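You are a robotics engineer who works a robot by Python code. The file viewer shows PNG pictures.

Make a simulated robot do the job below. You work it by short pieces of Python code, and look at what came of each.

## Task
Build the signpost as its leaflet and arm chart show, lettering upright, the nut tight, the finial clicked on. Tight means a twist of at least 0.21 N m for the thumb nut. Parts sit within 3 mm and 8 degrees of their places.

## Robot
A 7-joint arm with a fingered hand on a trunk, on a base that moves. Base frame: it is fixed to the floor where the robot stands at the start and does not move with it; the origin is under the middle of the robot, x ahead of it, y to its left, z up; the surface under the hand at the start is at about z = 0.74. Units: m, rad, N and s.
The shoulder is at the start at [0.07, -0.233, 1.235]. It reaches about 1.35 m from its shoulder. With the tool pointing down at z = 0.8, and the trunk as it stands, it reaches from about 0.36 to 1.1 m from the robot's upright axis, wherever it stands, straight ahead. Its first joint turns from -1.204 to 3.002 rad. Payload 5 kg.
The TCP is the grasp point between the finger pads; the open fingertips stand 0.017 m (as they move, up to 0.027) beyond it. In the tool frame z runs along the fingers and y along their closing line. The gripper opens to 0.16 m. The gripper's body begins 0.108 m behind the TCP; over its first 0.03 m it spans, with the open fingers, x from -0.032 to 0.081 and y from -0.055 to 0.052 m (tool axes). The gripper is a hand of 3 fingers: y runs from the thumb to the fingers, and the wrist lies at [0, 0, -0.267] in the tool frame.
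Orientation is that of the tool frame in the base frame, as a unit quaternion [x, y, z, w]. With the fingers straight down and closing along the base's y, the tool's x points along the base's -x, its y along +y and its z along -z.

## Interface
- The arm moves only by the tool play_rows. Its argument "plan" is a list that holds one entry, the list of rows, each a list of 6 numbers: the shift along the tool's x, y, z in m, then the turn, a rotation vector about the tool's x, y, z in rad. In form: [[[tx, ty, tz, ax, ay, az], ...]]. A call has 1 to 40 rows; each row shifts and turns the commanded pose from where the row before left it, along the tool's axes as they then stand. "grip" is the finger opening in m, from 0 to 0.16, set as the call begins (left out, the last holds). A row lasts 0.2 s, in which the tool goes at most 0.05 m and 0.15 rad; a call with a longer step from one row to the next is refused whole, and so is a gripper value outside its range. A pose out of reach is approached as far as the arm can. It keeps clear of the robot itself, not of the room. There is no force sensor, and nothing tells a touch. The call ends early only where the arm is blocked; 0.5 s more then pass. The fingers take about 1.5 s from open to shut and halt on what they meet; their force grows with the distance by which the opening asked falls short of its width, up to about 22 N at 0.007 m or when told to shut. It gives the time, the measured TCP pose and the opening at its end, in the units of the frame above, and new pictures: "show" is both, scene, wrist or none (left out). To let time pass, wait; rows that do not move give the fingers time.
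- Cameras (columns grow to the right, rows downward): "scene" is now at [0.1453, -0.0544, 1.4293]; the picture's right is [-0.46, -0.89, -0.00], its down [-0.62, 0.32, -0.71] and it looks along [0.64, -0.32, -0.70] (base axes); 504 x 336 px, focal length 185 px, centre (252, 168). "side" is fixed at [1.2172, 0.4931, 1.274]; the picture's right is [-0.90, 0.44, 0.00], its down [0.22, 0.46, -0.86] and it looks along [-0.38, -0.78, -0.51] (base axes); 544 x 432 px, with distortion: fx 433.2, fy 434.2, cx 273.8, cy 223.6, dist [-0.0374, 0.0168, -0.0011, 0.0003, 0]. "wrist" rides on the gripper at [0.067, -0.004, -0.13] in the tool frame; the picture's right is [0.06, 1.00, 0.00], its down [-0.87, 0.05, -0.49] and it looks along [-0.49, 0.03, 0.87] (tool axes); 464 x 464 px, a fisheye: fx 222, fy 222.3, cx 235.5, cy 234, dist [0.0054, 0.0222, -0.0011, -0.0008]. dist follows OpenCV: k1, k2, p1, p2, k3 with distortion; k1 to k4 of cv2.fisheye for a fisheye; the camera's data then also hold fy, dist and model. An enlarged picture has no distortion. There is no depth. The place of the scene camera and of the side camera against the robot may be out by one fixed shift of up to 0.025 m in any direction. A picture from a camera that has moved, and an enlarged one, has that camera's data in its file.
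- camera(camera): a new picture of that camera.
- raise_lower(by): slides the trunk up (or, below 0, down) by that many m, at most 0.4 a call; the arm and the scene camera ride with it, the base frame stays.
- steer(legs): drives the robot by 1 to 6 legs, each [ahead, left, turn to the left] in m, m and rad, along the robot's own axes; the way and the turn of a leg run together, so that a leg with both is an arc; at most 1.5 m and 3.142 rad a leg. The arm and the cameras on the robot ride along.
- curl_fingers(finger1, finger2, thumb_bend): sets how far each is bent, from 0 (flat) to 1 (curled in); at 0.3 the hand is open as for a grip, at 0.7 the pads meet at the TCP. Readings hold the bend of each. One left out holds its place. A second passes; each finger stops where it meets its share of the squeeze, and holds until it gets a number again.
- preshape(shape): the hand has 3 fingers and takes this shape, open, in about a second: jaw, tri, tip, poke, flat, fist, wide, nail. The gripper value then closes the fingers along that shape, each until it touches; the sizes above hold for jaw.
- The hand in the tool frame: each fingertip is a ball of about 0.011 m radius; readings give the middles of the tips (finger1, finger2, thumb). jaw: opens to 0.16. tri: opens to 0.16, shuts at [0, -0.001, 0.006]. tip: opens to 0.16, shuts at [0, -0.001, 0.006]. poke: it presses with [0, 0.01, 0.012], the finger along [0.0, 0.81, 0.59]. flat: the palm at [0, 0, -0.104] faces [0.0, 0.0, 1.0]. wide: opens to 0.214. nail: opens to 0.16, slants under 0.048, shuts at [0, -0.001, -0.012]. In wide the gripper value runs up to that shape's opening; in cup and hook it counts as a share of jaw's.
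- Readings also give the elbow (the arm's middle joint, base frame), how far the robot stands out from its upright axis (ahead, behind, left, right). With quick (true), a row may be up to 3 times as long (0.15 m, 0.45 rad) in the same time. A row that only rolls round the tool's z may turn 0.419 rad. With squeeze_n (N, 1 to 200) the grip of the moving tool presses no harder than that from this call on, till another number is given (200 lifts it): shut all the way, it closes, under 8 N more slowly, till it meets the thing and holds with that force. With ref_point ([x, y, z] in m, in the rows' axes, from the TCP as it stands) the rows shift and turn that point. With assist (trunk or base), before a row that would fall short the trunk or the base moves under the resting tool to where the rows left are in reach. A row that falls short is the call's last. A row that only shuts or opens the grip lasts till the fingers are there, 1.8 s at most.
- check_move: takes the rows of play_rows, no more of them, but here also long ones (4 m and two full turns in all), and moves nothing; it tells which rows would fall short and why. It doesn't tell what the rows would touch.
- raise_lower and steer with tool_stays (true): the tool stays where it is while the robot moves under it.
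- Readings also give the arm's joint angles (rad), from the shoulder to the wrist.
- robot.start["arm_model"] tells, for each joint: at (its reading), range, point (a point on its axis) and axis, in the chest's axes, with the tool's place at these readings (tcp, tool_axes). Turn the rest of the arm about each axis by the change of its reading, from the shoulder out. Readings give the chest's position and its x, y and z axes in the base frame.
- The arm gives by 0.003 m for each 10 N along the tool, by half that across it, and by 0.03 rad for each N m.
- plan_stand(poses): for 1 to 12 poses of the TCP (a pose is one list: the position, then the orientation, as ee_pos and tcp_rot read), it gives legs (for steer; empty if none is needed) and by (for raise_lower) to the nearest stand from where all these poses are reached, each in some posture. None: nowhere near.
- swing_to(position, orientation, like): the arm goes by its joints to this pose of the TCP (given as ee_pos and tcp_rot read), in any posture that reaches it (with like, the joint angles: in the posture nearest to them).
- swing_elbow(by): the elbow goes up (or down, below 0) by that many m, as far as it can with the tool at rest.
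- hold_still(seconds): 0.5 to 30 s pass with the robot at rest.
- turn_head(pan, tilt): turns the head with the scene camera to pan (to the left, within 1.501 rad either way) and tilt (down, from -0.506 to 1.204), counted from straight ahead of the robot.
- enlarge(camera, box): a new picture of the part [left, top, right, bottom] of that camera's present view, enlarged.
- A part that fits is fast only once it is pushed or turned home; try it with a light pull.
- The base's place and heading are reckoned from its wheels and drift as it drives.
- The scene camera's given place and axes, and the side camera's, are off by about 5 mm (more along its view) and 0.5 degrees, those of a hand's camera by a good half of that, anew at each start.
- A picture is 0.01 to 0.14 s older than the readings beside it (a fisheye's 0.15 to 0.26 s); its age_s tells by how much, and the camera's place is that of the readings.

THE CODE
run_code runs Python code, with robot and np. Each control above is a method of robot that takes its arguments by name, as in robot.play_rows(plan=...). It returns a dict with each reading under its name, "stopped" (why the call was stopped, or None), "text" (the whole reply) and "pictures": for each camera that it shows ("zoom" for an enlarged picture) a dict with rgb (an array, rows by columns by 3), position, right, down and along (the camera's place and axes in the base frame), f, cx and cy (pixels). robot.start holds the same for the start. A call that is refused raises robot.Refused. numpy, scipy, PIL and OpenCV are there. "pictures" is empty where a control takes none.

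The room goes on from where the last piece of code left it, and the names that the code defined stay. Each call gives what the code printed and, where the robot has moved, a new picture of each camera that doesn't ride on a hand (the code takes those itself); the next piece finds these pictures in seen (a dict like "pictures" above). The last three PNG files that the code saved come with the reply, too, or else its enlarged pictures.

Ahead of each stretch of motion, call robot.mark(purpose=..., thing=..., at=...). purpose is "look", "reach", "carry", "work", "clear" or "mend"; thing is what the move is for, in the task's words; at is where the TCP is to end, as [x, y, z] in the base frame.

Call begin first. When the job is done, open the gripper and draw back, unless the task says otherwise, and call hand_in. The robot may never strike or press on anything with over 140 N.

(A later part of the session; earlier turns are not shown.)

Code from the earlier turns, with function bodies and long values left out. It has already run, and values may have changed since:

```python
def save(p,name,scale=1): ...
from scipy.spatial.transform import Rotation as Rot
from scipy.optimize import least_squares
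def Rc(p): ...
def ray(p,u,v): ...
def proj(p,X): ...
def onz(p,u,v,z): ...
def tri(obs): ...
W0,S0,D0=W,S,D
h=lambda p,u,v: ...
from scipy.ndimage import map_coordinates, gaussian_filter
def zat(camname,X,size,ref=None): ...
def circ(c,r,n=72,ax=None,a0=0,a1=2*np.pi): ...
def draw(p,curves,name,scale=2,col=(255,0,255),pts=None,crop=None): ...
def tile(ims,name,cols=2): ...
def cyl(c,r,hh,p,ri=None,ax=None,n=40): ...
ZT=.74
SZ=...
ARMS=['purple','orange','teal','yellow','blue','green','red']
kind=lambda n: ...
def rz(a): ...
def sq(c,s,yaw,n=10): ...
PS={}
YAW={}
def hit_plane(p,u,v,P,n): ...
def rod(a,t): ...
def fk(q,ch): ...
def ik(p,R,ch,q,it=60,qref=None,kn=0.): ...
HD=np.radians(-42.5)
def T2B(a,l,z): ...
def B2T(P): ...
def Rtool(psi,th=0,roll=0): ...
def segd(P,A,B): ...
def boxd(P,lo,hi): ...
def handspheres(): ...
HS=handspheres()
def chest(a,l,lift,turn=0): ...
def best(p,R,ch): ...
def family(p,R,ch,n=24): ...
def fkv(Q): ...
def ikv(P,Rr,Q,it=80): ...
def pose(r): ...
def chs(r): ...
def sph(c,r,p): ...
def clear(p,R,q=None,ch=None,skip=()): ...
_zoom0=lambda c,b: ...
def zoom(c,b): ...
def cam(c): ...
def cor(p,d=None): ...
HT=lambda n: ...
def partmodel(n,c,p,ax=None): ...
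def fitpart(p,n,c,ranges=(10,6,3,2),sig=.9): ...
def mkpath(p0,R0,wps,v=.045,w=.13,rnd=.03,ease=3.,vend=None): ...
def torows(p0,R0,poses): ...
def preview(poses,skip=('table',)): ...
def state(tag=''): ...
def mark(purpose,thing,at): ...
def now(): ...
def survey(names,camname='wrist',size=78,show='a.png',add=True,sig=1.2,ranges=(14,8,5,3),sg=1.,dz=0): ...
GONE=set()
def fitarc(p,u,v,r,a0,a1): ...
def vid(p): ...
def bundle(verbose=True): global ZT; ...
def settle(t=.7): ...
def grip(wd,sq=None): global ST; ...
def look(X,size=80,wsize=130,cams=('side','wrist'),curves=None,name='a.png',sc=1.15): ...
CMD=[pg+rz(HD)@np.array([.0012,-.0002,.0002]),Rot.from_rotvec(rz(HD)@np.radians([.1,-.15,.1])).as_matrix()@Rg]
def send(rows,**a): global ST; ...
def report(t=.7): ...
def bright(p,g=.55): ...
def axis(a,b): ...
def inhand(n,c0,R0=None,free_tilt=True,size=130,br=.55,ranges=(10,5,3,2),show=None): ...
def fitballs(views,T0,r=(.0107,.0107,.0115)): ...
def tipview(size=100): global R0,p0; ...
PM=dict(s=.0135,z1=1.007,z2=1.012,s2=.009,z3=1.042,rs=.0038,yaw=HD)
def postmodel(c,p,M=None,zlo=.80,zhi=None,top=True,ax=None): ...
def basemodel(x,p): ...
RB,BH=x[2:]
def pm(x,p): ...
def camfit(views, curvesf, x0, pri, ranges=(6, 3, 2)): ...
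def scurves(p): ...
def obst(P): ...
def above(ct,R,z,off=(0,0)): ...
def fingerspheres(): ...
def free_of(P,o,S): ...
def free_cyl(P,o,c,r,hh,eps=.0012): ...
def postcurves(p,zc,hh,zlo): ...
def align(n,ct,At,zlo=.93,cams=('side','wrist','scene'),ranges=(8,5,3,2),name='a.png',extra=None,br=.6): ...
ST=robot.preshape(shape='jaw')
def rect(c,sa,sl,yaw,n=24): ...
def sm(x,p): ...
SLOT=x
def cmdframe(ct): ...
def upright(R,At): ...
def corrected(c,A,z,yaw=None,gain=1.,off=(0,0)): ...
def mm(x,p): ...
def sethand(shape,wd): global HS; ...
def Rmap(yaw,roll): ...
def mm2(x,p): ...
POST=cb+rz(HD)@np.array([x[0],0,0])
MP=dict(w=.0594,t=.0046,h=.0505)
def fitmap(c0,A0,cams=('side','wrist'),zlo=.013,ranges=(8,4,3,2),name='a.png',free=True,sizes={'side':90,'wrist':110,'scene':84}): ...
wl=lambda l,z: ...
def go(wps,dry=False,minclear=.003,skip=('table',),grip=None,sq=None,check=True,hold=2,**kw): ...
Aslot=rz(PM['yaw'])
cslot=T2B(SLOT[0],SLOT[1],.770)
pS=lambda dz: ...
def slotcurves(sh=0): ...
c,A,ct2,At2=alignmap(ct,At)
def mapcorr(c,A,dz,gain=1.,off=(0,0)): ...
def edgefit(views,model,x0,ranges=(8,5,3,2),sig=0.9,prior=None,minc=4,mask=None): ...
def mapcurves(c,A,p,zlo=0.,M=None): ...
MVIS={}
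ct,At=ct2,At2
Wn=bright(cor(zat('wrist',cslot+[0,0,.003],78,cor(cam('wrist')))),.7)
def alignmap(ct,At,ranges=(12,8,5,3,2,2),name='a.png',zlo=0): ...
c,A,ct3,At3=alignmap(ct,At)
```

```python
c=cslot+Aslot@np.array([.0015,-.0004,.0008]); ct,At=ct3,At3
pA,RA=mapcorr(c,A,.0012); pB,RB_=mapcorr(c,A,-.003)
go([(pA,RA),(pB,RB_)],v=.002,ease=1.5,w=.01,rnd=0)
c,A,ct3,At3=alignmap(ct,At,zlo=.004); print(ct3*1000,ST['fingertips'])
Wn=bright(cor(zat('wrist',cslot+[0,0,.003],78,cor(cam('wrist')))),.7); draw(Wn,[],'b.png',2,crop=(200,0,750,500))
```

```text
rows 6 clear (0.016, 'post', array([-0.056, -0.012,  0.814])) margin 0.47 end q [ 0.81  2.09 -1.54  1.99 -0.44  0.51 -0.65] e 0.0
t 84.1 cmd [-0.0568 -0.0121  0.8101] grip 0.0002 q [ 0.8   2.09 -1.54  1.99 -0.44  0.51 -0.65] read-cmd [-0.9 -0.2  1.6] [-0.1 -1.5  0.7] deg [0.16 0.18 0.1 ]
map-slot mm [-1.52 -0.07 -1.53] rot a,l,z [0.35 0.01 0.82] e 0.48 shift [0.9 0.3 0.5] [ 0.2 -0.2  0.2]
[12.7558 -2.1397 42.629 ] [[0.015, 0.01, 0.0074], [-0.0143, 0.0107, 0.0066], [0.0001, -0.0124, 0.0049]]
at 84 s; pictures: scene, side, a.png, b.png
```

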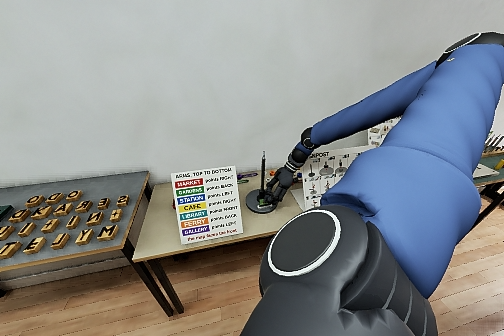

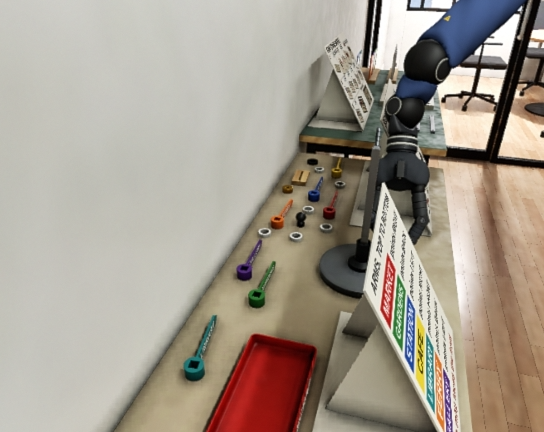

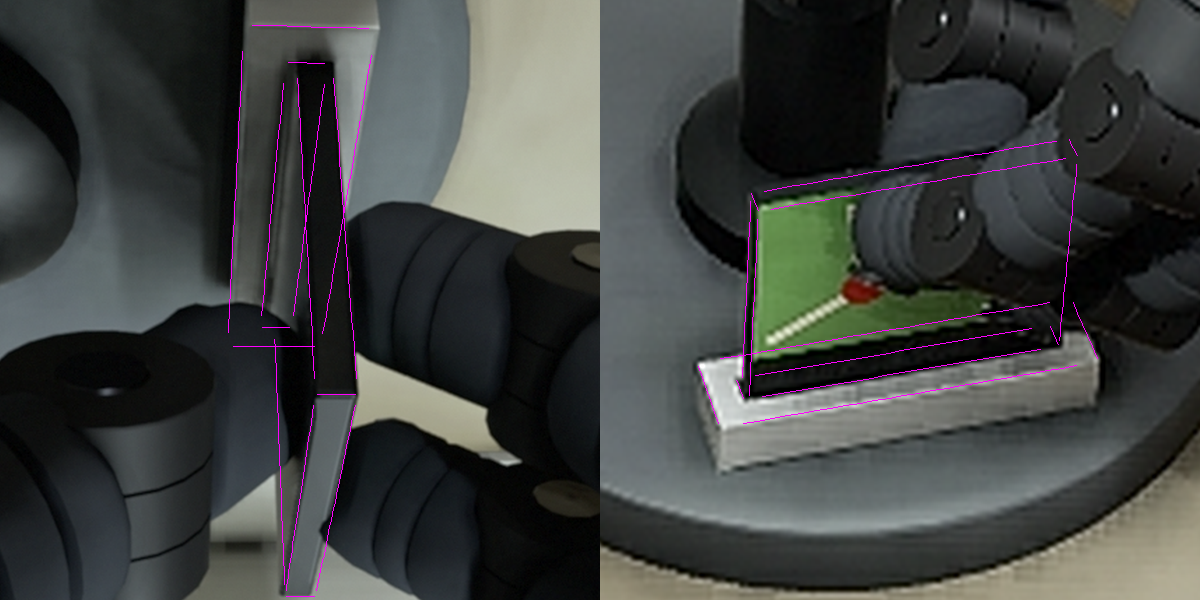

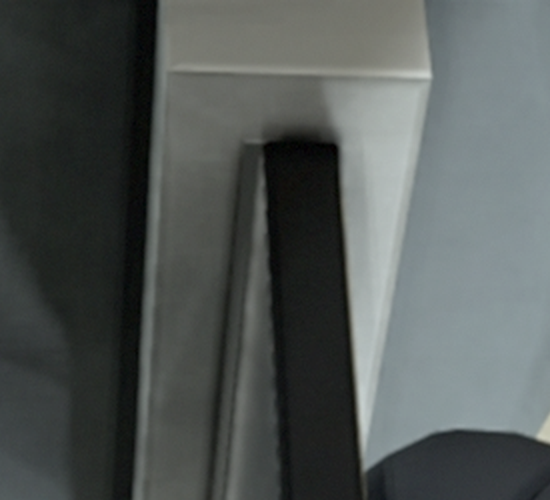

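```python
mark('carry','map (step 4)',CMD[0]-[0,0,.008])
g=cslot; dR=rz(np.radians(-.6))
pA=g+dR@(CMD[0]-g)+Aslot@np.array([.0007,0,.0038])
go([(pA,dR@CMD[1])],v=.002,ease=1.5,w=.01,rnd=0)
c,A,ct3,At3=alignmap(ct3,At3); print(ct3*1000,ST['fingertips'])
Wn=bright(cor(zat('wrist',cslot+[0,0,.003],78,cor(cam('wrist')))),.7); draw(Wn,[],'b.png',2,crop=(200,0,750,800))
```

```text
rows 4 clear (0.017, 'post', array([-0.057, -0.012,  0.811])) margin 0.47 end q [ 0.81  2.1  -1.53  2.   -0.44  0.51 -0.64] e 0.0
t 85.5 cmd [-0.0562 -0.0121  0.8139] grip 0.0002 q [ 0.81  2.1  -1.53  1.99 -0.44  0.51 -0.65] read-cmd [-1.3  0.4  1. ] [-0.8 -1.8  1.2] deg [0.19 0.2  0.25]
map-slot mm [-0.65 -1.02  0.42] rot a,l,z [-1.35 -0.54  0.3 ] e 0.55 shift [0.5 0.3 0.7] [ 0.2 -0.2  0.2]
[14.5613 -2.3858 42.5977] [[0.015, 0.01, 0.0074], [-0.0143, 0.0107, 0.0066], [0.0001, -0.0124, 0.0049]]
at 86 s; pictures: scene, side, a.png, b.png
```

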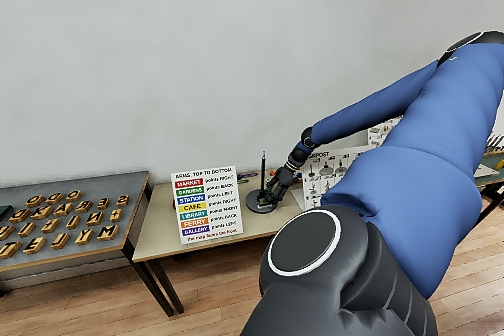

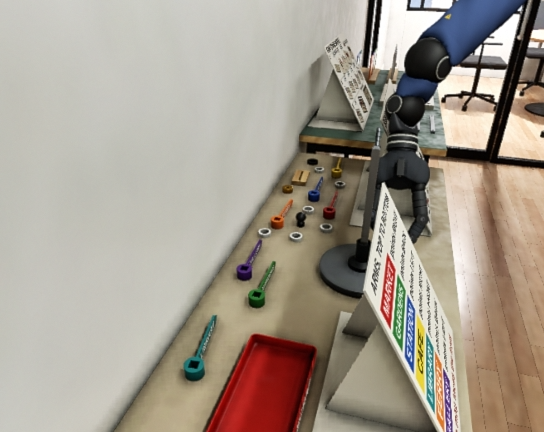

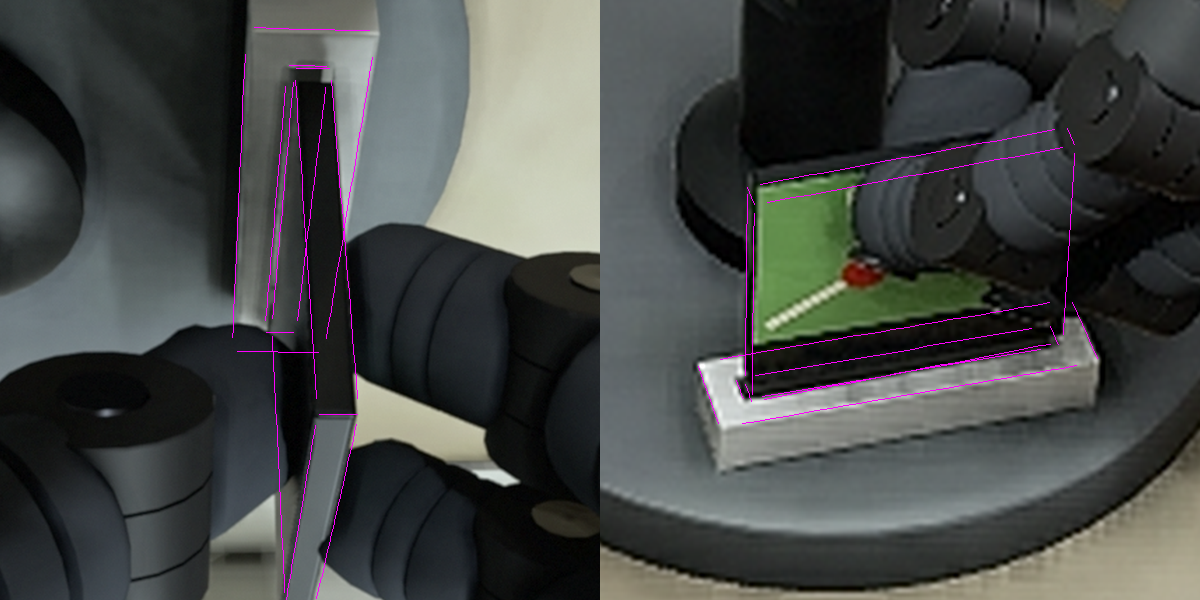

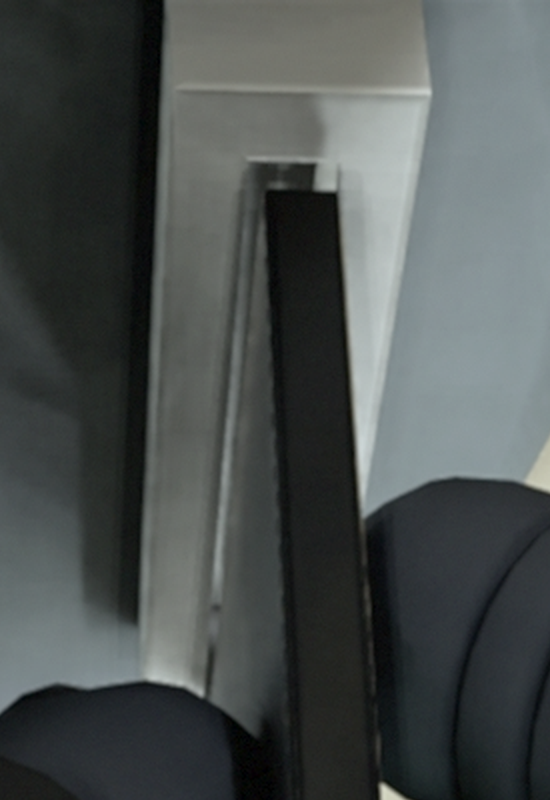

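```python
d=Aslot@np.array([.0007,.0005,0])
go([(CMD[0]+d-[0,0,.0005],CMD[1]),(CMD[0]+d-[0,0,.007],CMD[1])],v=.0017,ease=1.5,w=.01,rnd=0)
Wn=bright(cor(zat('wrist',cslot+[0,0,.003],78,cor(cam('wrist')))),.7); i1=draw(Wn,[],None,2,crop=(200,0,750,600))
Sn=bright(cor(zat('scene',cslot+[0,0,.016],84,cor(cam('scene')))),.8); u,v=proj(Sn,cslot+[0,0,.016])[0]*4.5; i2=draw(Sn,[],None,4.5,crop=(u-300,v-300,u+300,v+300)); tile([i1,i2],'a.png'); print(ST['fingertips'])
```

```text
rows 6 clear (0.016, 'post', array([-0.056, -0.012,  0.814])) margin 0.47 end q [ 0.81  2.09 -1.54  1.99 -0.44  0.5  -0.64] e 0.0
t 87.2 cmd [-0.0555 -0.0116  0.8069] grip 0.0002 q [ 0.8   2.09 -1.54  1.99 -0.43  0.51 -0.65] read-cmd [-0.6 -0.2 -0. ] [-1.3 -2.7 -1.5] deg [0.27 0.32 0.25]
[[0.015, 0.01, 0.0074], [-0.0143, 0.0107, 0.0066], [0.0001, -0.0124, 0.0049]]
at 87 s; pictures: scene, side, a.png
```

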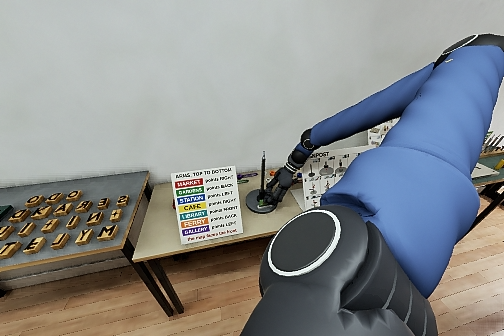

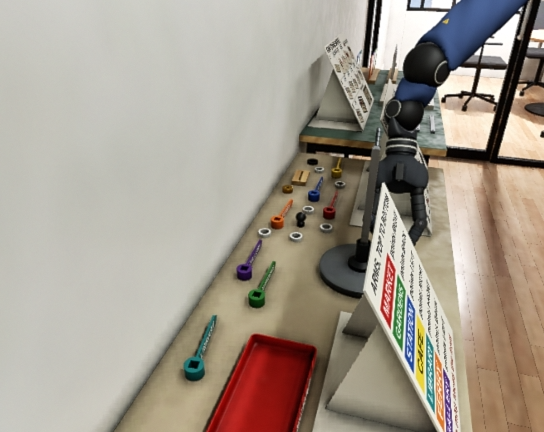

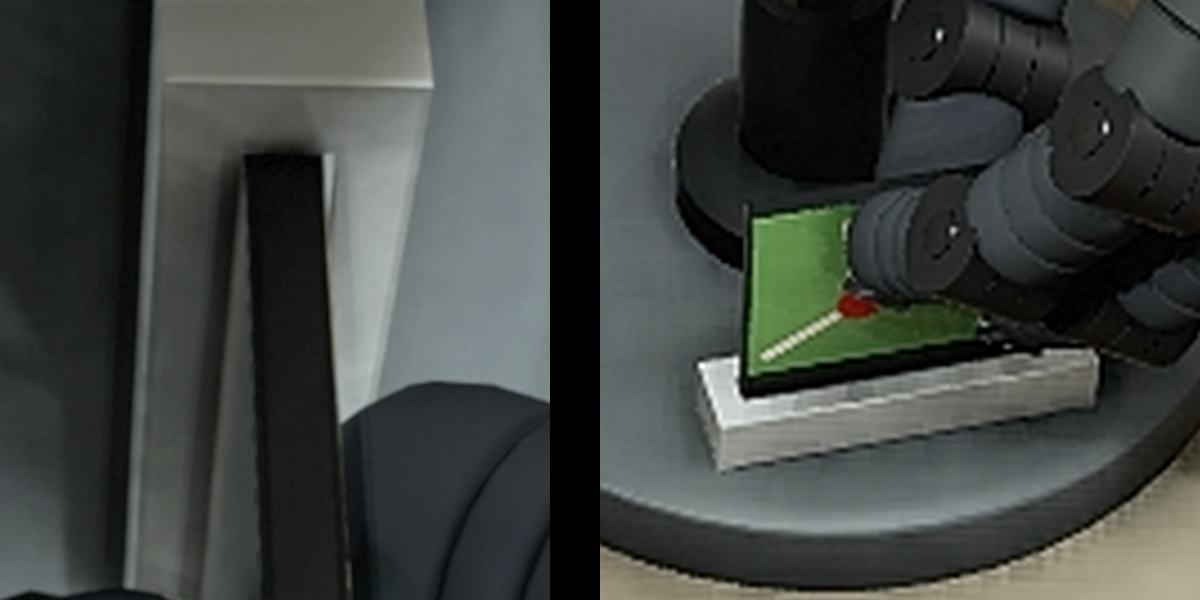

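```python
def mapshot():
    Wn=bright(cor(zat('wrist',cslot+[0,0,.012],100,cor(cam('wrist')))),.7); i1=draw(Wn,[],None,1.3)
    Sn=bright(cor(zat('scene',cslot+[0,0,.016],84,cor(cam('scene')))),.8); u,v=proj(Sn,cslot+[0,0,.016])[0]*4.5; i2=draw(Sn,[],None,4.5,crop=(u-300,v-300,u+300,v+300)); tile([i1,i2],'a.png')
mark('work','map (step 4), press home',CMD[0]-[0,0,.009])
go([(CMD[0]+Aslot@[-.0003,0,-.0095],CMD[1])],v=.002,ease=1.5,rnd=0)
mapshot(); print(ST['fingertips'])
```

```text
rows 7 clear (0.013, 'leaf', array([-0.056, -0.012,  0.797])) margin 0.48 end q [ 0.81  2.08 -1.56  1.98 -0.42  0.49 -0.65] e 0.0
t 89.1 cmd [-0.0558 -0.0116  0.7974] grip 0.0002 q [ 0.83  2.08 -1.56  1.98 -0.44  0.5  -0.66] read-cmd [-0.5 -0.   3.4] [-0.8 -1.1  2.8] deg [0.24 0.22 0.17]
[[0.015, 0.01, 0.0074], [-0.0143, 0.0107, 0.0066], [0.0, -0.0109, 0.0033]]
at 89 s; pictures: scene, side, a.png
```

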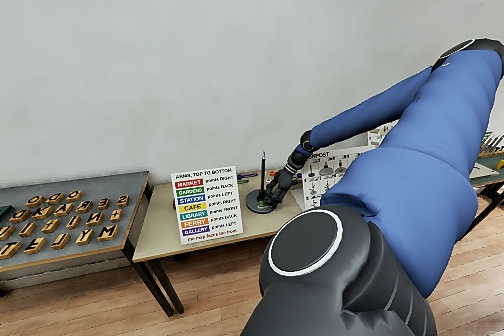

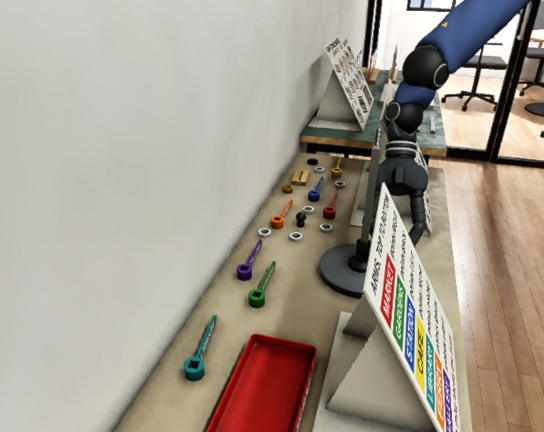

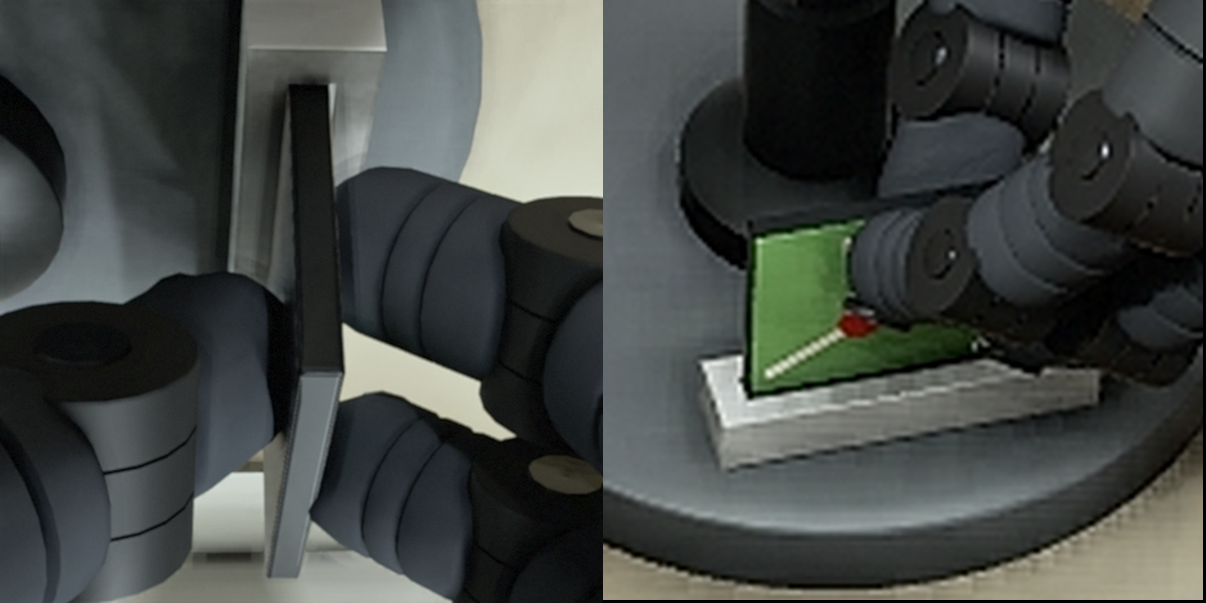

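```python
mark('work','map (step 4), light pull',CMD[0]+[0,0,.0065])
go([(CMD[0]+[0,0,.0065],CMD[1])],v=.002,ease=1.5,rnd=0)
mapshot(); print(ST['fingertips'])
```

```text
rows 5 clear (0.014, 'leaf', array([-0.056, -0.012,  0.798])) margin 0.49 end q [ 0.83  2.08 -1.55  1.98 -0.45  0.5  -0.65] e 0.0
t 90.8 cmd [-0.0558 -0.0116  0.8039] grip 0.0002 q [ 0.82  2.08 -1.55  1.98 -0.44  0.5  -0.65] read-cmd [ 0.1 -0.9  2.2] [-0.  -2.1  0.9] deg [0.25 0.32 0.25]
[[0.015, 0.01, 0.0074], [-0.0143, 0.0107, 0.0066], [0.0, -0.0109, 0.0033]]
at 91 s; pictures: scene, side, a.png
```

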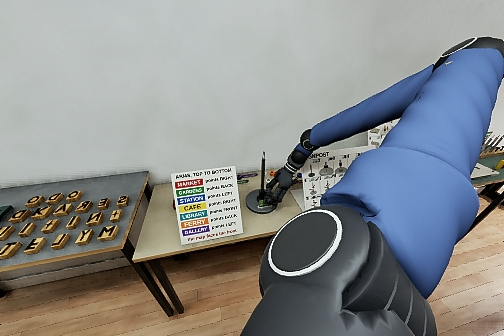

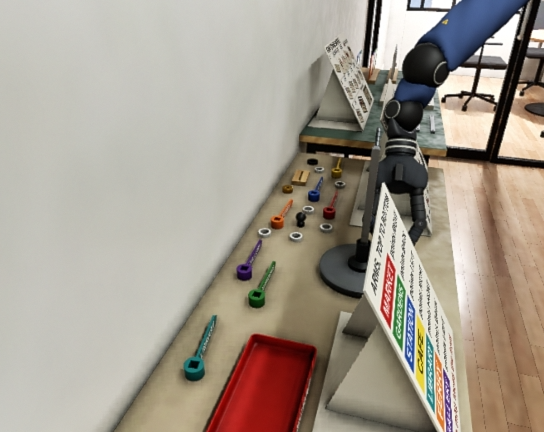

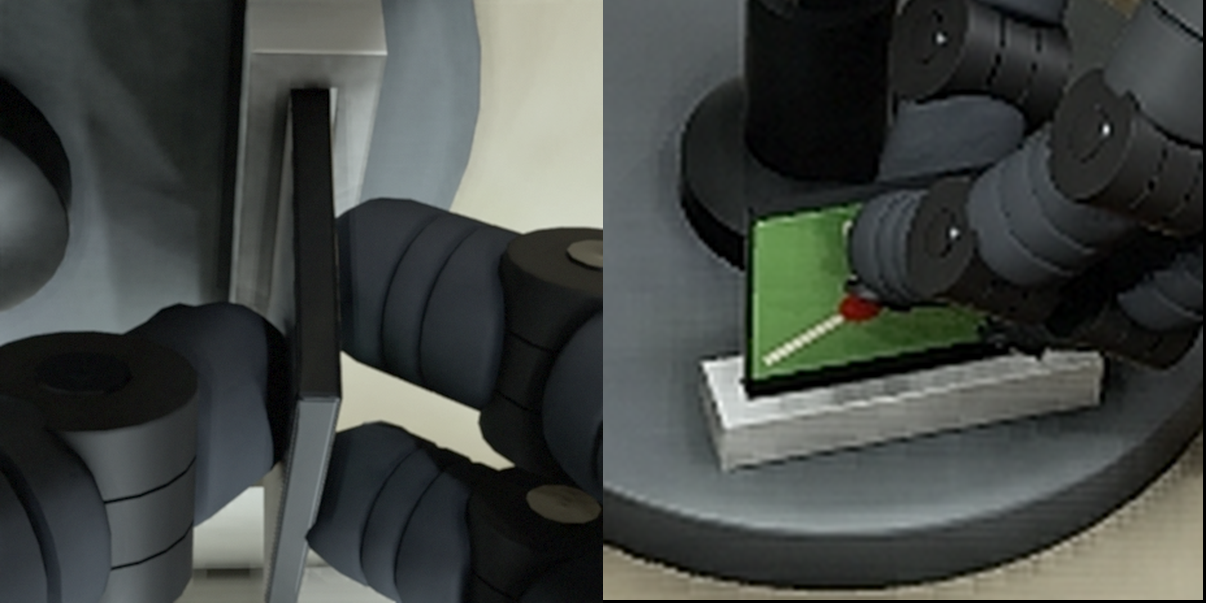

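```python
mark('work','map (step 4), press home',CMD[0]-[0,0,.0115])
go([(CMD[0]+[0,0,-.0115],CMD[1])],v=.0025,ease=1.5,rnd=0,sq=22,grip=0)
mapshot(); print(ST['fingertips'])
```

```text
rows 7 clear (0.011, 'leaf', array([-0.056, -0.012,  0.793])) margin 0.49 end q [ 0.82  2.07 -1.57  1.98 -0.43  0.49 -0.65] e 0.0
t 92.6 cmd [-0.0558 -0.0116  0.7924] grip 0.001 q [ 0.82  2.07 -1.57  1.97 -0.43  0.5  -0.66] read-cmd [-0.3  0.4  8.6] [-0.7 -1.5  7.6] deg [0.53 0.18 0.26]
[[0.0146, 0.0095, 0.0065], [-0.0148, 0.0102, 0.0059], [0.0, -0.0109, 0.0033]]
at 93 s; pictures: scene, side, a.png
```

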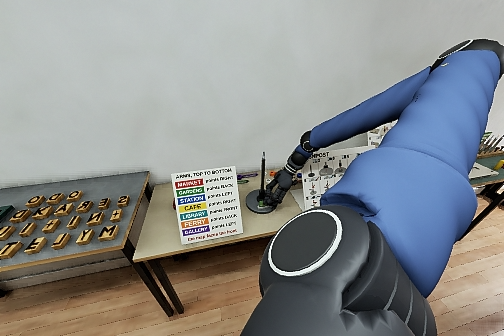

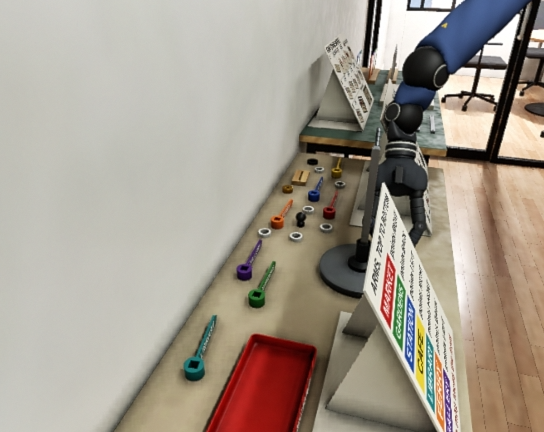

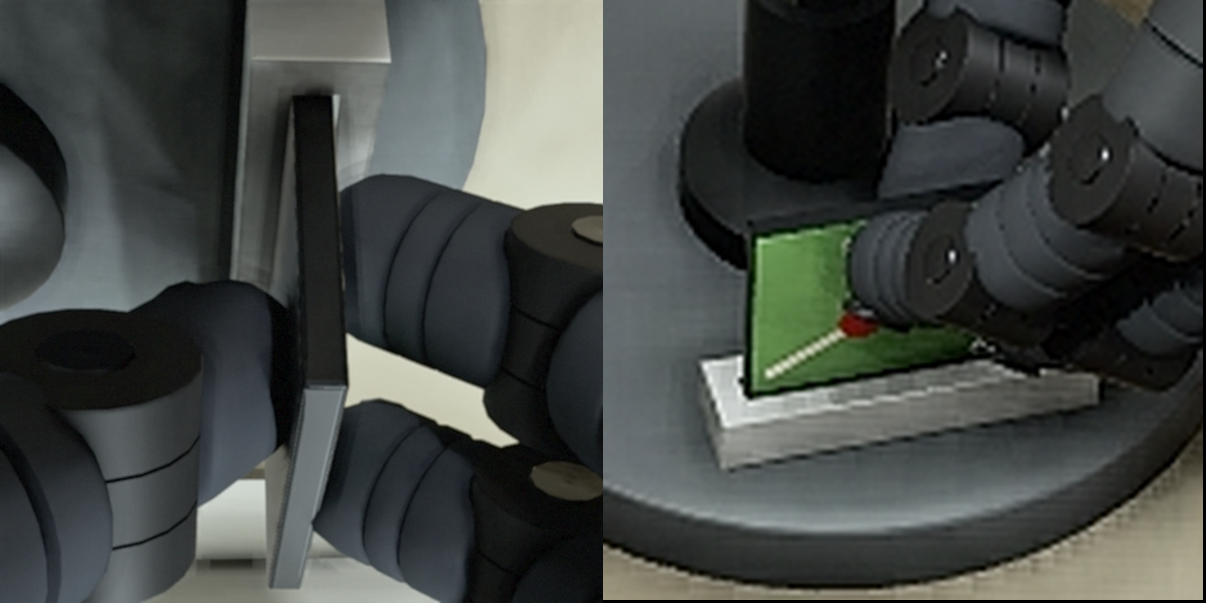

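```python
mark('clear','map (step 4)',CMD[0]+[0,0,.06])
go([(CMD[0]+[0,0,.007],CMD[1])],v=.004,ease=1,hold=0)
grip(.018,sq=200); sethand('jaw',.018)
BL=dict(t=.0046,h=.0185,z0=.0006,L=.118,tip=.012)
def armextra(c,A,p):
    """square hole and blade edges; A[:,0] runs along the blade"""
    hh=SZ['hub'][1]; out=[]; s=.0145/2
    C=[c+A@np.array([i*s,j*s,hh]) for i,j in [(1,1),(-1,1),(-1,-1),(1,-1)]]
    out+=[np.linspace(C[k]*.9+C[(k+1)%4]*.1,C[k]*.1+C[(k+1)%4]*.9,14) for k in range(4)]
    zt=BL['z0']+BL['h']
    for sg in(-1,1): out.append(c+np.linspace([.018,sg*BL['t']/2,zt],[BL['L']-BL['tip']-.003,sg*BL['t']/2,zt],30)@A.T)
    return out
p=cor(zat('side',PS['purple']+rz(HD)@[0,-.05,.01],120,cor(D0))); ps_=cor(zat('scene',PS['purple']+rz(HD)@[0,-.05,.01],84,cor(cam('scene'))))
def am(x,p):
    BL.update(t=x[1],h=x[2]); A=rz(x[0]); c=PS['purple']; return partmodel('purple',c,p,A)+armextra(c,A,p)+[c+np.linspace([.02,-BL['t']/2,x[3]],[.1,-BL['t']/2,x[3]],20)@A.T]
x,e,E=edgefit([p],am,[YAW['purple'],.0046,.0185,.001],ranges=(5,3,2)); print(np.degrees(x[0]-HD),x[1:],e); YAW['purple']=x[0]
tile([draw(p,am(x,p),None,1.3),draw(ps_,am(x,ps_),None,1.3)],'a.png')
def hubgrip(n,delta,lean=0.):
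    """thumb stands delta degrees (anticlockwise) from the blade"""
    psi=np.degrees(YAW[n]-HD)+delta+180+90
    R=Rot.from_rotvec(rz(HD)@[0,-np.radians(lean),0]).as_matrix()@Rtool(psi); return R
Gh=np.array([0,.0028,.0068])
Rh=hubgrip('purple',38,2.5); ph=PS['purple']+[0,0,.0145]-Rh@Gh
sethand('jaw',.036); print(clear(ph,Rh,skip=('table',))); sethand('jaw',.018)
c=B2T(ph)
mark('reach','GALLERY arm (step 5)',ph)
go([(CMD[0]+[0,0,.06],CMD[1]),(T2B(-.065,-.03,1.07),Rtool(-95,25)),(T2B(.10,.0,1.09),Rtool(-125,5)),(T2B(c[0]-.015,c[1],.93),Rh),(ph+rz(HD)@[-.004,0,.05],Rh)],rnd=.035,ease=3.5)
```

```text
rows 3 clear (0.012, 'leaf', array([-0.056, -0.012,  0.795])) margin 0.5 end q [ 0.82  2.07 -1.56  1.97 -0.44  0.5  -0.65] e 0.0
t 93.3 cmd [-0.0558 -0.0116  0.7994] grip 0.0005 q [ 0.82  2.08 -1.56  1.98 -0.44  0.5  -0.65] read-cmd [-0.8 -0.8  1.6] [ 0.7 -0.5  2.5] deg [0.37 0.36 0.23]
t 94.5 grip 0.0189 bend [0.65, 0.66, 0.65] tips [[14.9, 20.3, 7.7], [-15.2, 19.6, 6.5], [0.6, -20.7, 4.4]] tcp [-0.0577 -0.0114  0.8003] None
-88.55638712753822 [0.0058 0.0168 0.0053] 0.2178029056832555
(0.002, 'wall')
rows 22 clear (0.006, 'wall', array([0.22 , 0.079, 0.816])) margin 0.18 end q [-0.58  1.97 -0.07  1.49 -0.89  0.35  0.34] e 0.0
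t 100.1 cmd [0.2203 0.0795 0.8111] grip 0.0193 q [-0.56  1.91  0.    1.48 -0.99  0.3   0.29] read-cmd [-0.2  0.2 -1.2] [-0.2  0.1 -1.6] deg [0.22 0.18 0.25]
at 100 s; pictures: scene, side, a.png
```

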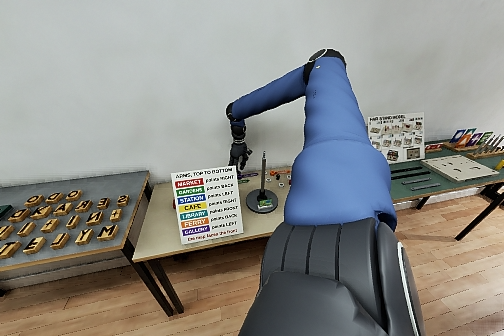

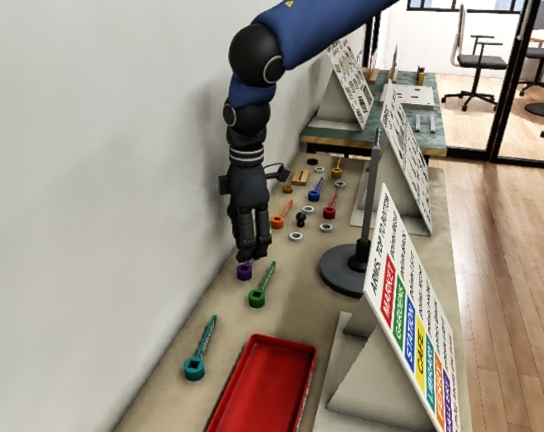

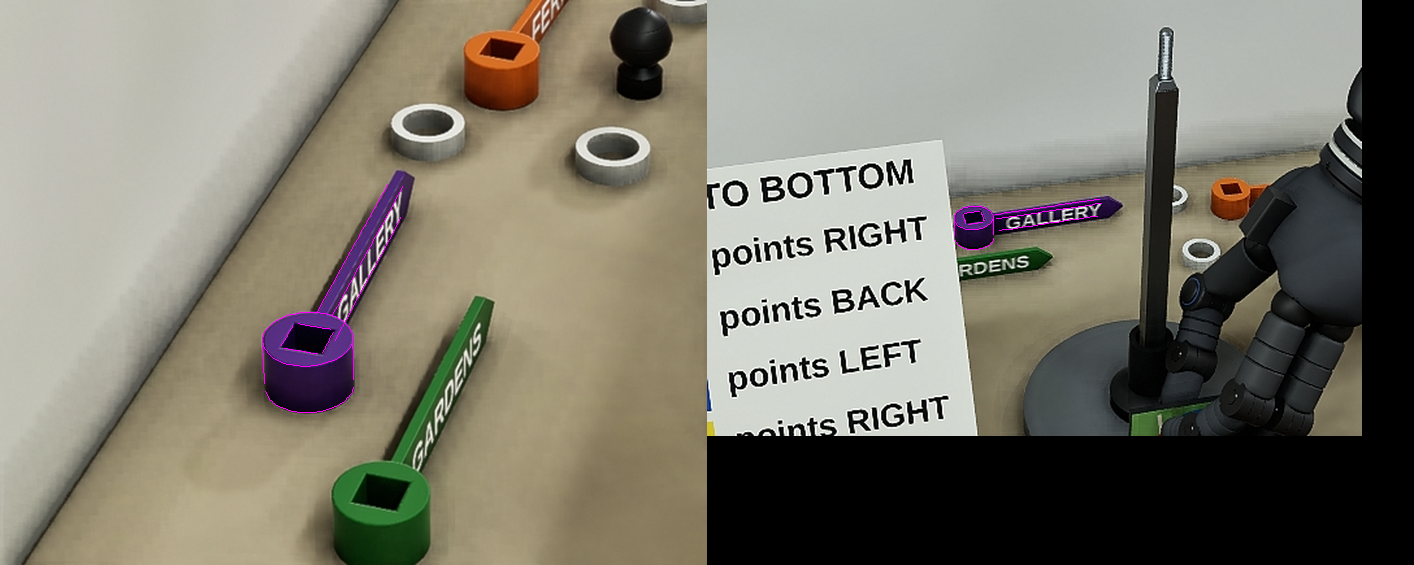

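```python
BL.update(t=.0046,h=.0178)
def fitheld(n,ct,At,free=True,size=120,ranges=(12,8,5,3,2),show='b.png',br=.7,blade=False):
    """pose of a part in the tool frame, from the wrist camera alone"""
    p0,Rt=now(); c0=p0+Rt@ct; A0=Rt@At; FS=fingerspheres(); isarm=n in ARMS; r,hh,_=SZ[kind(n)]
    p=bright(cor(zat('wrist',c0+A0[:,2]*hh/2+(A0[:,0]*.012 if isarm else 0),size,cor(cam('wrist')))),br)
    ps=lambda x:(c0+x[:3],Rot.from_rotvec(x[3:6]).as_matrix()@A0)
    def m(x,p):
        if blade: BL.update(t=x[6],h=x[7])
        c,A=ps(x); return partmodel(n,c,p,A)+(armextra(c,A,p) if isarm else [])
    s=.05 if free else .001
    x,e,E=edgefit([p],m,np.r_[np.zeros(6),BL['t'],BL['h']],ranges=ranges,prior=lambda x:np.r_[x[:3]/.005,x[3:5]/s,x[5]/(.05 if isarm else 1e-4),(x[6:]-[.0046,.0178])/(.002 if blade else 1e-5)],mask=lambda P,p,x:free_of(P,p['position'],FS))
    if show: draw(p,m(x,p),show,1.2)
    c,A=ps(x); ct=Rt.T@(c-p0)
    print(n,'in tool',(ct*1000).round(2),'lean a,l',np.degrees(A[:,2]@rz(HD))[:2].round(1),'yaw',round(np.degrees(np.arctan2(A[1,0],A[0,0])-HD),1) if isarm else '','e',round(e,2),(x[6:] if blade else ''))
    return ct,Rt.T@A
def seen(n,**k):
    p0,Rt=now(); return fitheld(n,Rt.T@(PS[n]-p0),Rt.T@rz(YAW.get(n,0)),free=False,**k)
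ct,At=seen('purple',blade=True); print(B2T(cmdframe(ct)),B2T(PS['purple']))
sethand('jaw',.036); P=B2T(ph+HS[:,:3]@Rh.T); d=obst(P)['wall']-HS[:,3]; o=np.argsort(d)[:4]; print(HS[o],d[o])
```

```text
purple in tool [-0.34  0.69 68.93] lean a,l [0. 0.] yaw -88.6 e 0.19 [0.0054 0.0168]
[0.2231 0.0802 0.7422] [0.2228 0.0816 0.7397]
[[-0.022  -0.045  -0.114   0.012 ]
 [ 0.     -0.0614 -0.052   0.0128]
 [ 0.     -0.022  -0.135   0.034 ]
 [-0.041  -0.01   -0.125   0.009 ]] [0.0016 0.0048 0.012  0.0124]
at 100 s; pictures: b.png
```

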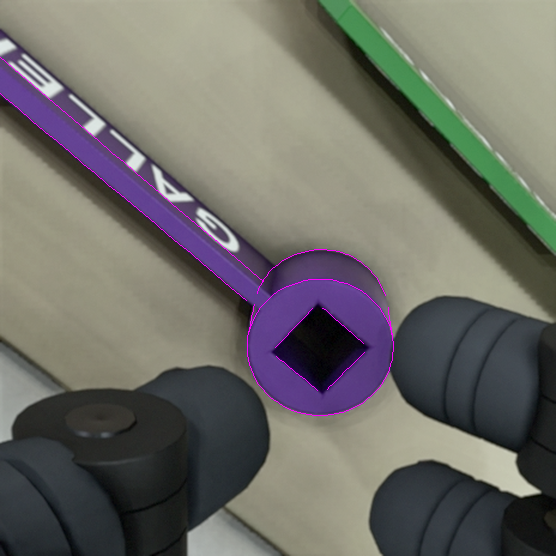

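```python
BL.update(t=.0046,h=.0178)
cw=cmdframe(ct); cw[2]=(cw[2]+ZT)/2+.0003; ph=cw+[0,0,.0145]-Rh@Gh
go([(ph+[0,0,.028],Rh),(ph,Rh)],v=.012,ease=2.5,rnd=.008,grip=.036,minclear=0,hold=1)
ct,At=fitheld('purple',Rh.T@(cw-ph),At,free=False,show=None); print('want',Rh.T@(cw-ph)*1000)
grip(0,sq=12); GONE.add('purple'); sethand('jaw',.024)
mark('carry','GALLERY arm (step 5)',T2B(0,0,.951))
go([(CMD[0]+[0,0,.012],CMD[1]),(CMD[0]+rz(HD)@[-.008,0,.035],CMD[1])],v=.012,ease=2,rnd=.006,minclear=0,hold=1)
ct,At=fitheld('purple',ct,At,ranges=(18,12,8,5,3,2))
V=look(cmdframe(ct)+[0,0,.01],size=110,cams=('side',))
```

```text
rows 7 clear (0.001, 'wall', array([0.224, 0.078, 0.789])) margin 0.45 end q [-0.7   1.91  0.06  1.44 -0.91  0.29  0.3 ] e 0.0
t 101.9 cmd [0.2246 0.078  0.7626] grip 0.0371 q [-0.7   1.91  0.06  1.44 -0.9   0.3   0.3 ] read-cmd [-0.2 -0.3 -1.1] [-0.1 -0.7 -0.9] deg [0.22 0.15 0.44]
purple in tool [-0.69  3.34 22.23] lean a,l [-0. -0.] yaw -88.2 e 0.28 
want [ 0.4884  3.2018 21.2862]
t 103.4 grip 0.0227 bend [0.66, 0.65, 0.64] tips [[15.3, 19.5, 6.7], [-14.9, 19.5, 5.8], [0.0, -23.1, 4.4]] tcp [0.2246 0.0778 0.7617] None
rows 6 clear (0.001, 'wall', array([0.225, 0.078, 0.766])) margin 0.46 end q [-0.58  1.9   0.01  1.48 -0.98  0.29  0.29] e 0.0
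t 105.0 cmd [0.2166 0.078  0.7976] grip 0.0225 q [-0.57  1.9   0.    1.48 -0.97  0.28  0.29] read-cmd [-0.1 -0.6 -0.9] [ 0.5 -0.6 -1.5] deg [0.22 0.05 0.34]
purple in tool [-0.33  2.6  21.19] lean a,l [-0.2 -1.3] yaw -88.1 e 0.36
at 105 s; pictures: scene, side, b.png, a.png
```

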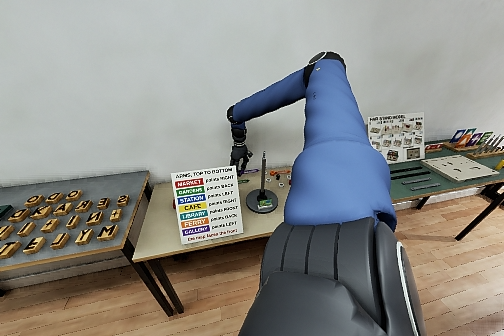

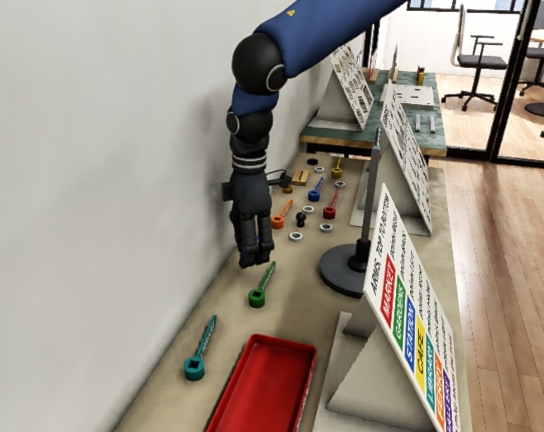

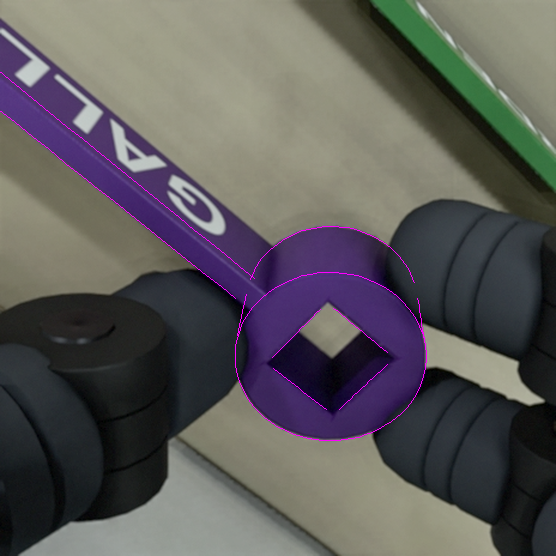

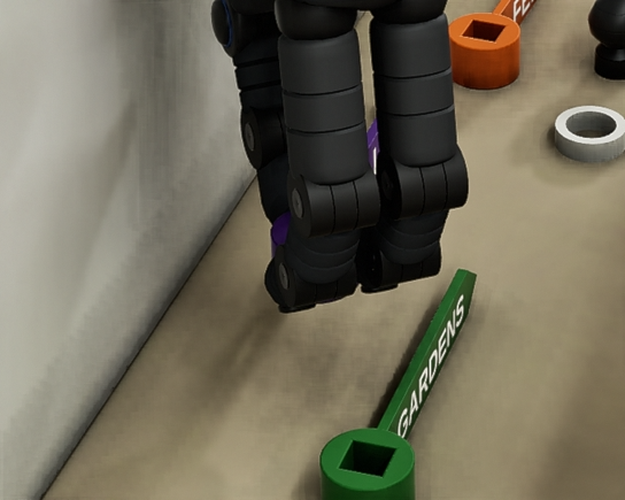

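```python
def holdmodel(n,ct,At):
    global HS
    if n in ARMS: HS=np.vstack([HS]+[(*(ct+At@[x,0,.01]),.011) for x in np.linspace(0,.11,9)])
def armR(At,deg): return rz(PM['yaw']+np.radians(deg))@At.T
sethand('jaw',.024); holdmodel('purple',ct,At)
Rp=armR(At,90)
wps=[(T2B(.17,.075,.92),armR(At,-52)),(T2B(.11,.06,1.06),armR(At,0)),(T2B(.03,.015,1.095),armR(At,55)),(above(ct,Rp,1.062),Rp),(above(ct,Rp,1.052),Rp)]
go(wps,rnd=.03,w=.14,ease=3.5,minclear=.001)
ct,At=fitheld('purple',ct,At,show=None)
def align(n,ct,At,zlo=.93,cams=('side','wrist','scene'),ranges=(8,5,3,2),name='a.png',br=.6):
    extra=armextra if n in ARMS else None
    p0,Rt=now(); c0=p0+Rt@ct; A0=Rt@At; FS=fingerspheres(); r,hh,ri=SZ[kind(n)]
    X=T2B(0,0,(c0[2]+1.025)/2)
    V=[bright(cor(zat(cn,X,{'side':90,'wrist':105,'scene':84}[cn],cor(cam(cn)))),br) for cn in cams]
    sh=lambda x,p:{'side':np.zeros(3),'wrist':x[6:9],'scene':x[9:12]}[p['cam']]
    ps=lambda x:(c0+x[:3],Rot.from_rotvec(x[3:6]).as_matrix()@A0)
    pc={p['cam']:postcurves(p,c0[2],hh,zlo) for p in V}
    def m(x,p):
        c,A=ps(x); cur=(partmodel(n,c,p,A)+(extra(c,A,p) if extra else []))+pc[p['cam']]; return [k+sh(x,p) for k in cur]
    def mask(P,p,x):
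        c,A=ps(x); P=P-sh(x,p); ok=free_of(P,p['position'],FS)&free_cyl(P,p['position'],c,r*.97,hh*.97)
        ok&=free_cyl(P,p['position'],POST+[0,0,PM['z2']],PM['rs']*.9,PM['z3']-PM['z2']-.001); return ok
    pri=lambda x:np.r_[x[3:5]/.01,x[5]/(.01 if extra else .0001),(x[6:9]+x[:3])/.0003,x[6:9]/.001,x[9:12]/.0006]
    # first the wrist camera's own shift, from the side view of the part
    x0=np.zeros(12)
    f=lambda y:np.r_[y[:3],0,0,0,-y[:3],y[3:6]]
    y,e,E=edgefit(V,lambda y,p:m(f(y),p),np.zeros(6),ranges=(12,8,5),prior=lambda y:y/[.002,.002,.002,.0006,.0006,.0006],mask=lambda P,p,y:mask(P,p,f(y)))
    x,e,E=edgefit(V,m,f(y),ranges=ranges[1:],prior=pri,mask=mask); c,A=ps(x)
    ims=[]
    for p,pts in zip(V,E):
        u,v=proj(p,X)[0]; sc={'side':1.5,'wrist':1,'scene':2.4}[p['cam']]
        ims.append(draw(p,m(x,p),None,sc,pts=None,crop=(u*sc-200,v*sc-220,u*sc+200,v*sc+220) if p['cam']!='wrist' else (32,12,432,452)))
    tile(ims,name,len(ims))
    off=B2T(c); print('part offset a,l mm',(off[:2]*1000).round(2),'z',off[2].round(4),'lean deg',np.degrees(A[:,2]@rz(HD))[:2].round(1),'yaw',round(np.degrees(np.arctan2(A[1,0],A[0,0])-PM['yaw']),1),'e',round(e,2),'shifts',(x[6:9]@rz(HD)*1000).round(1),(x[9:]@rz(HD)*1000).round(1),'by cmd',((B2T(cmdframe(ct))-[0,0,off[2]])*1000).round(1))
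    return c,A
c,A=align('purple',ct,At)
```

```text
rows 26 clear (0.003, 'post', array([-0.001,  0.002,  1.073])) margin 0.05 end q [ 0.12  2.51 -0.75  2.03 -0.67  0.66 -2.62] e 0.0
t 110.7 cmd [-0.0005  0.0018  1.0733] grip 0.022 q [ 0.23  2.39 -0.69  2.01 -0.9   0.62 -2.7 ] read-cmd [-0.6 -4.7  1.5] [ 1.8 -2.7  0.9] deg [0.13 0.65 0.11]
purple in tool [-0.69  2.43 21.42] lean a,l [ 2.  -1.4] yaw 90.2 e 0.35 
part offset a,l mm [-1.2  -1.94] z 1.0534 lean deg [ 1.9 -1.8] yaw 89.5 e 0.39 shifts [ 0.1 -2.7  0. ] [ 0.  -0.   0.2] by cmd [-0.4 -0.1 -1.7]
at 111 s; pictures: scene, side, a.png
```

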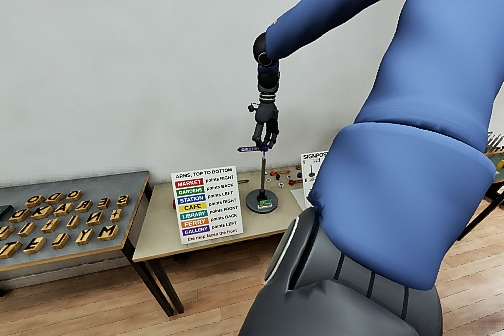

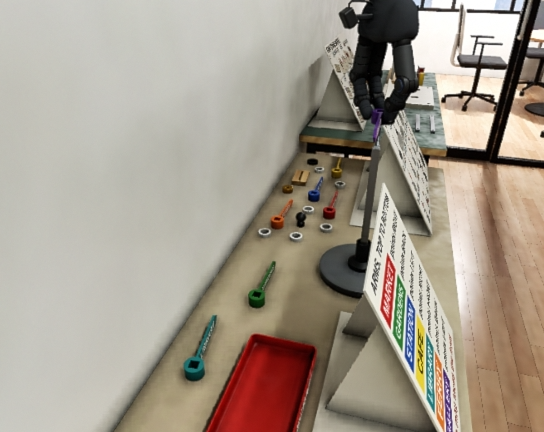

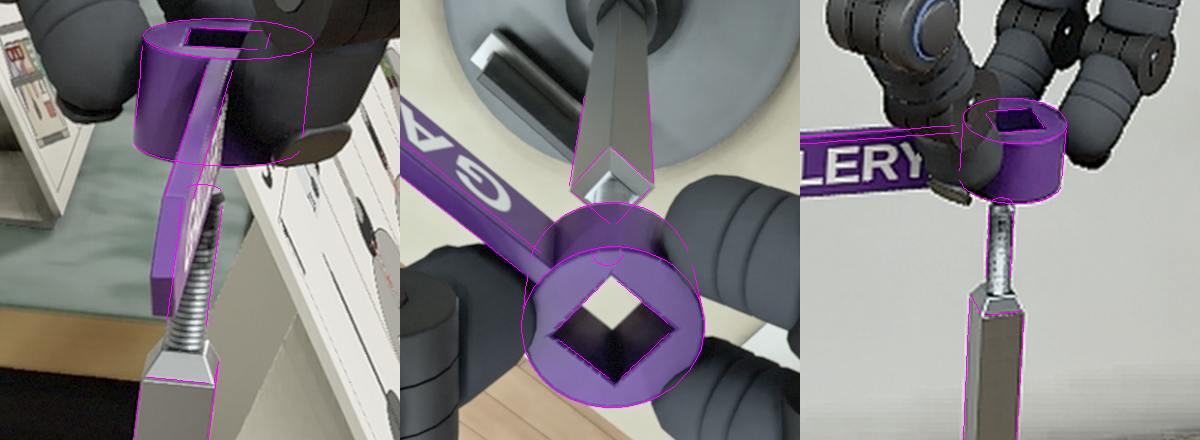

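```python
def blend(c,ct,g=.5):
    cc=cmdframe(ct); return c*g+cc*(1-g)
yw=PM['yaw']+np.pi/2; cb_=blend(c,ct)
pA,RA=corrected(cb_,A,1.049,yw); pB,RB_=corrected(cb_,A,1.018,yw)
go([(pA,RA),(pB,RB_)],v=.009,w=.03,ease=2,rnd=0,skip=('table','post'))
ct,At=fitheld('purple',ct,At,show=None)
c,A=align('purple',ct,At)
```

```text
rows 7 clear (0.022, 'chart', array([-0.   ,  0.003,  1.039])) margin 0.17 end q [ 0.22  2.36 -0.69  2.05 -0.89  0.51 -2.66] e 0.0
t 112.6 cmd [-0.0004  0.0035  1.0386] grip 0.0217 q [ 0.22  2.36 -0.69  2.05 -0.89  0.51 -2.66] read-cmd [-0.4 -1.9  1.4] [-0.2 -1.4  0.7] deg [0.12 0.35 0.27]
purple in tool [-0.81  2.85 21.95] lean a,l [-2.1  0.7] yaw 90.7 e 0.48 
part offset a,l mm [-0.12 -0.18] z 1.0189 lean deg [-1.9  0.6] yaw 90.1 e 0.33 shifts [ 0.2 -1.1 -0.7] [0.1 0.1 0.2] by cmd [ 0.6  0.5 -2.2]
at 113 s; pictures: scene, side, a.png
```

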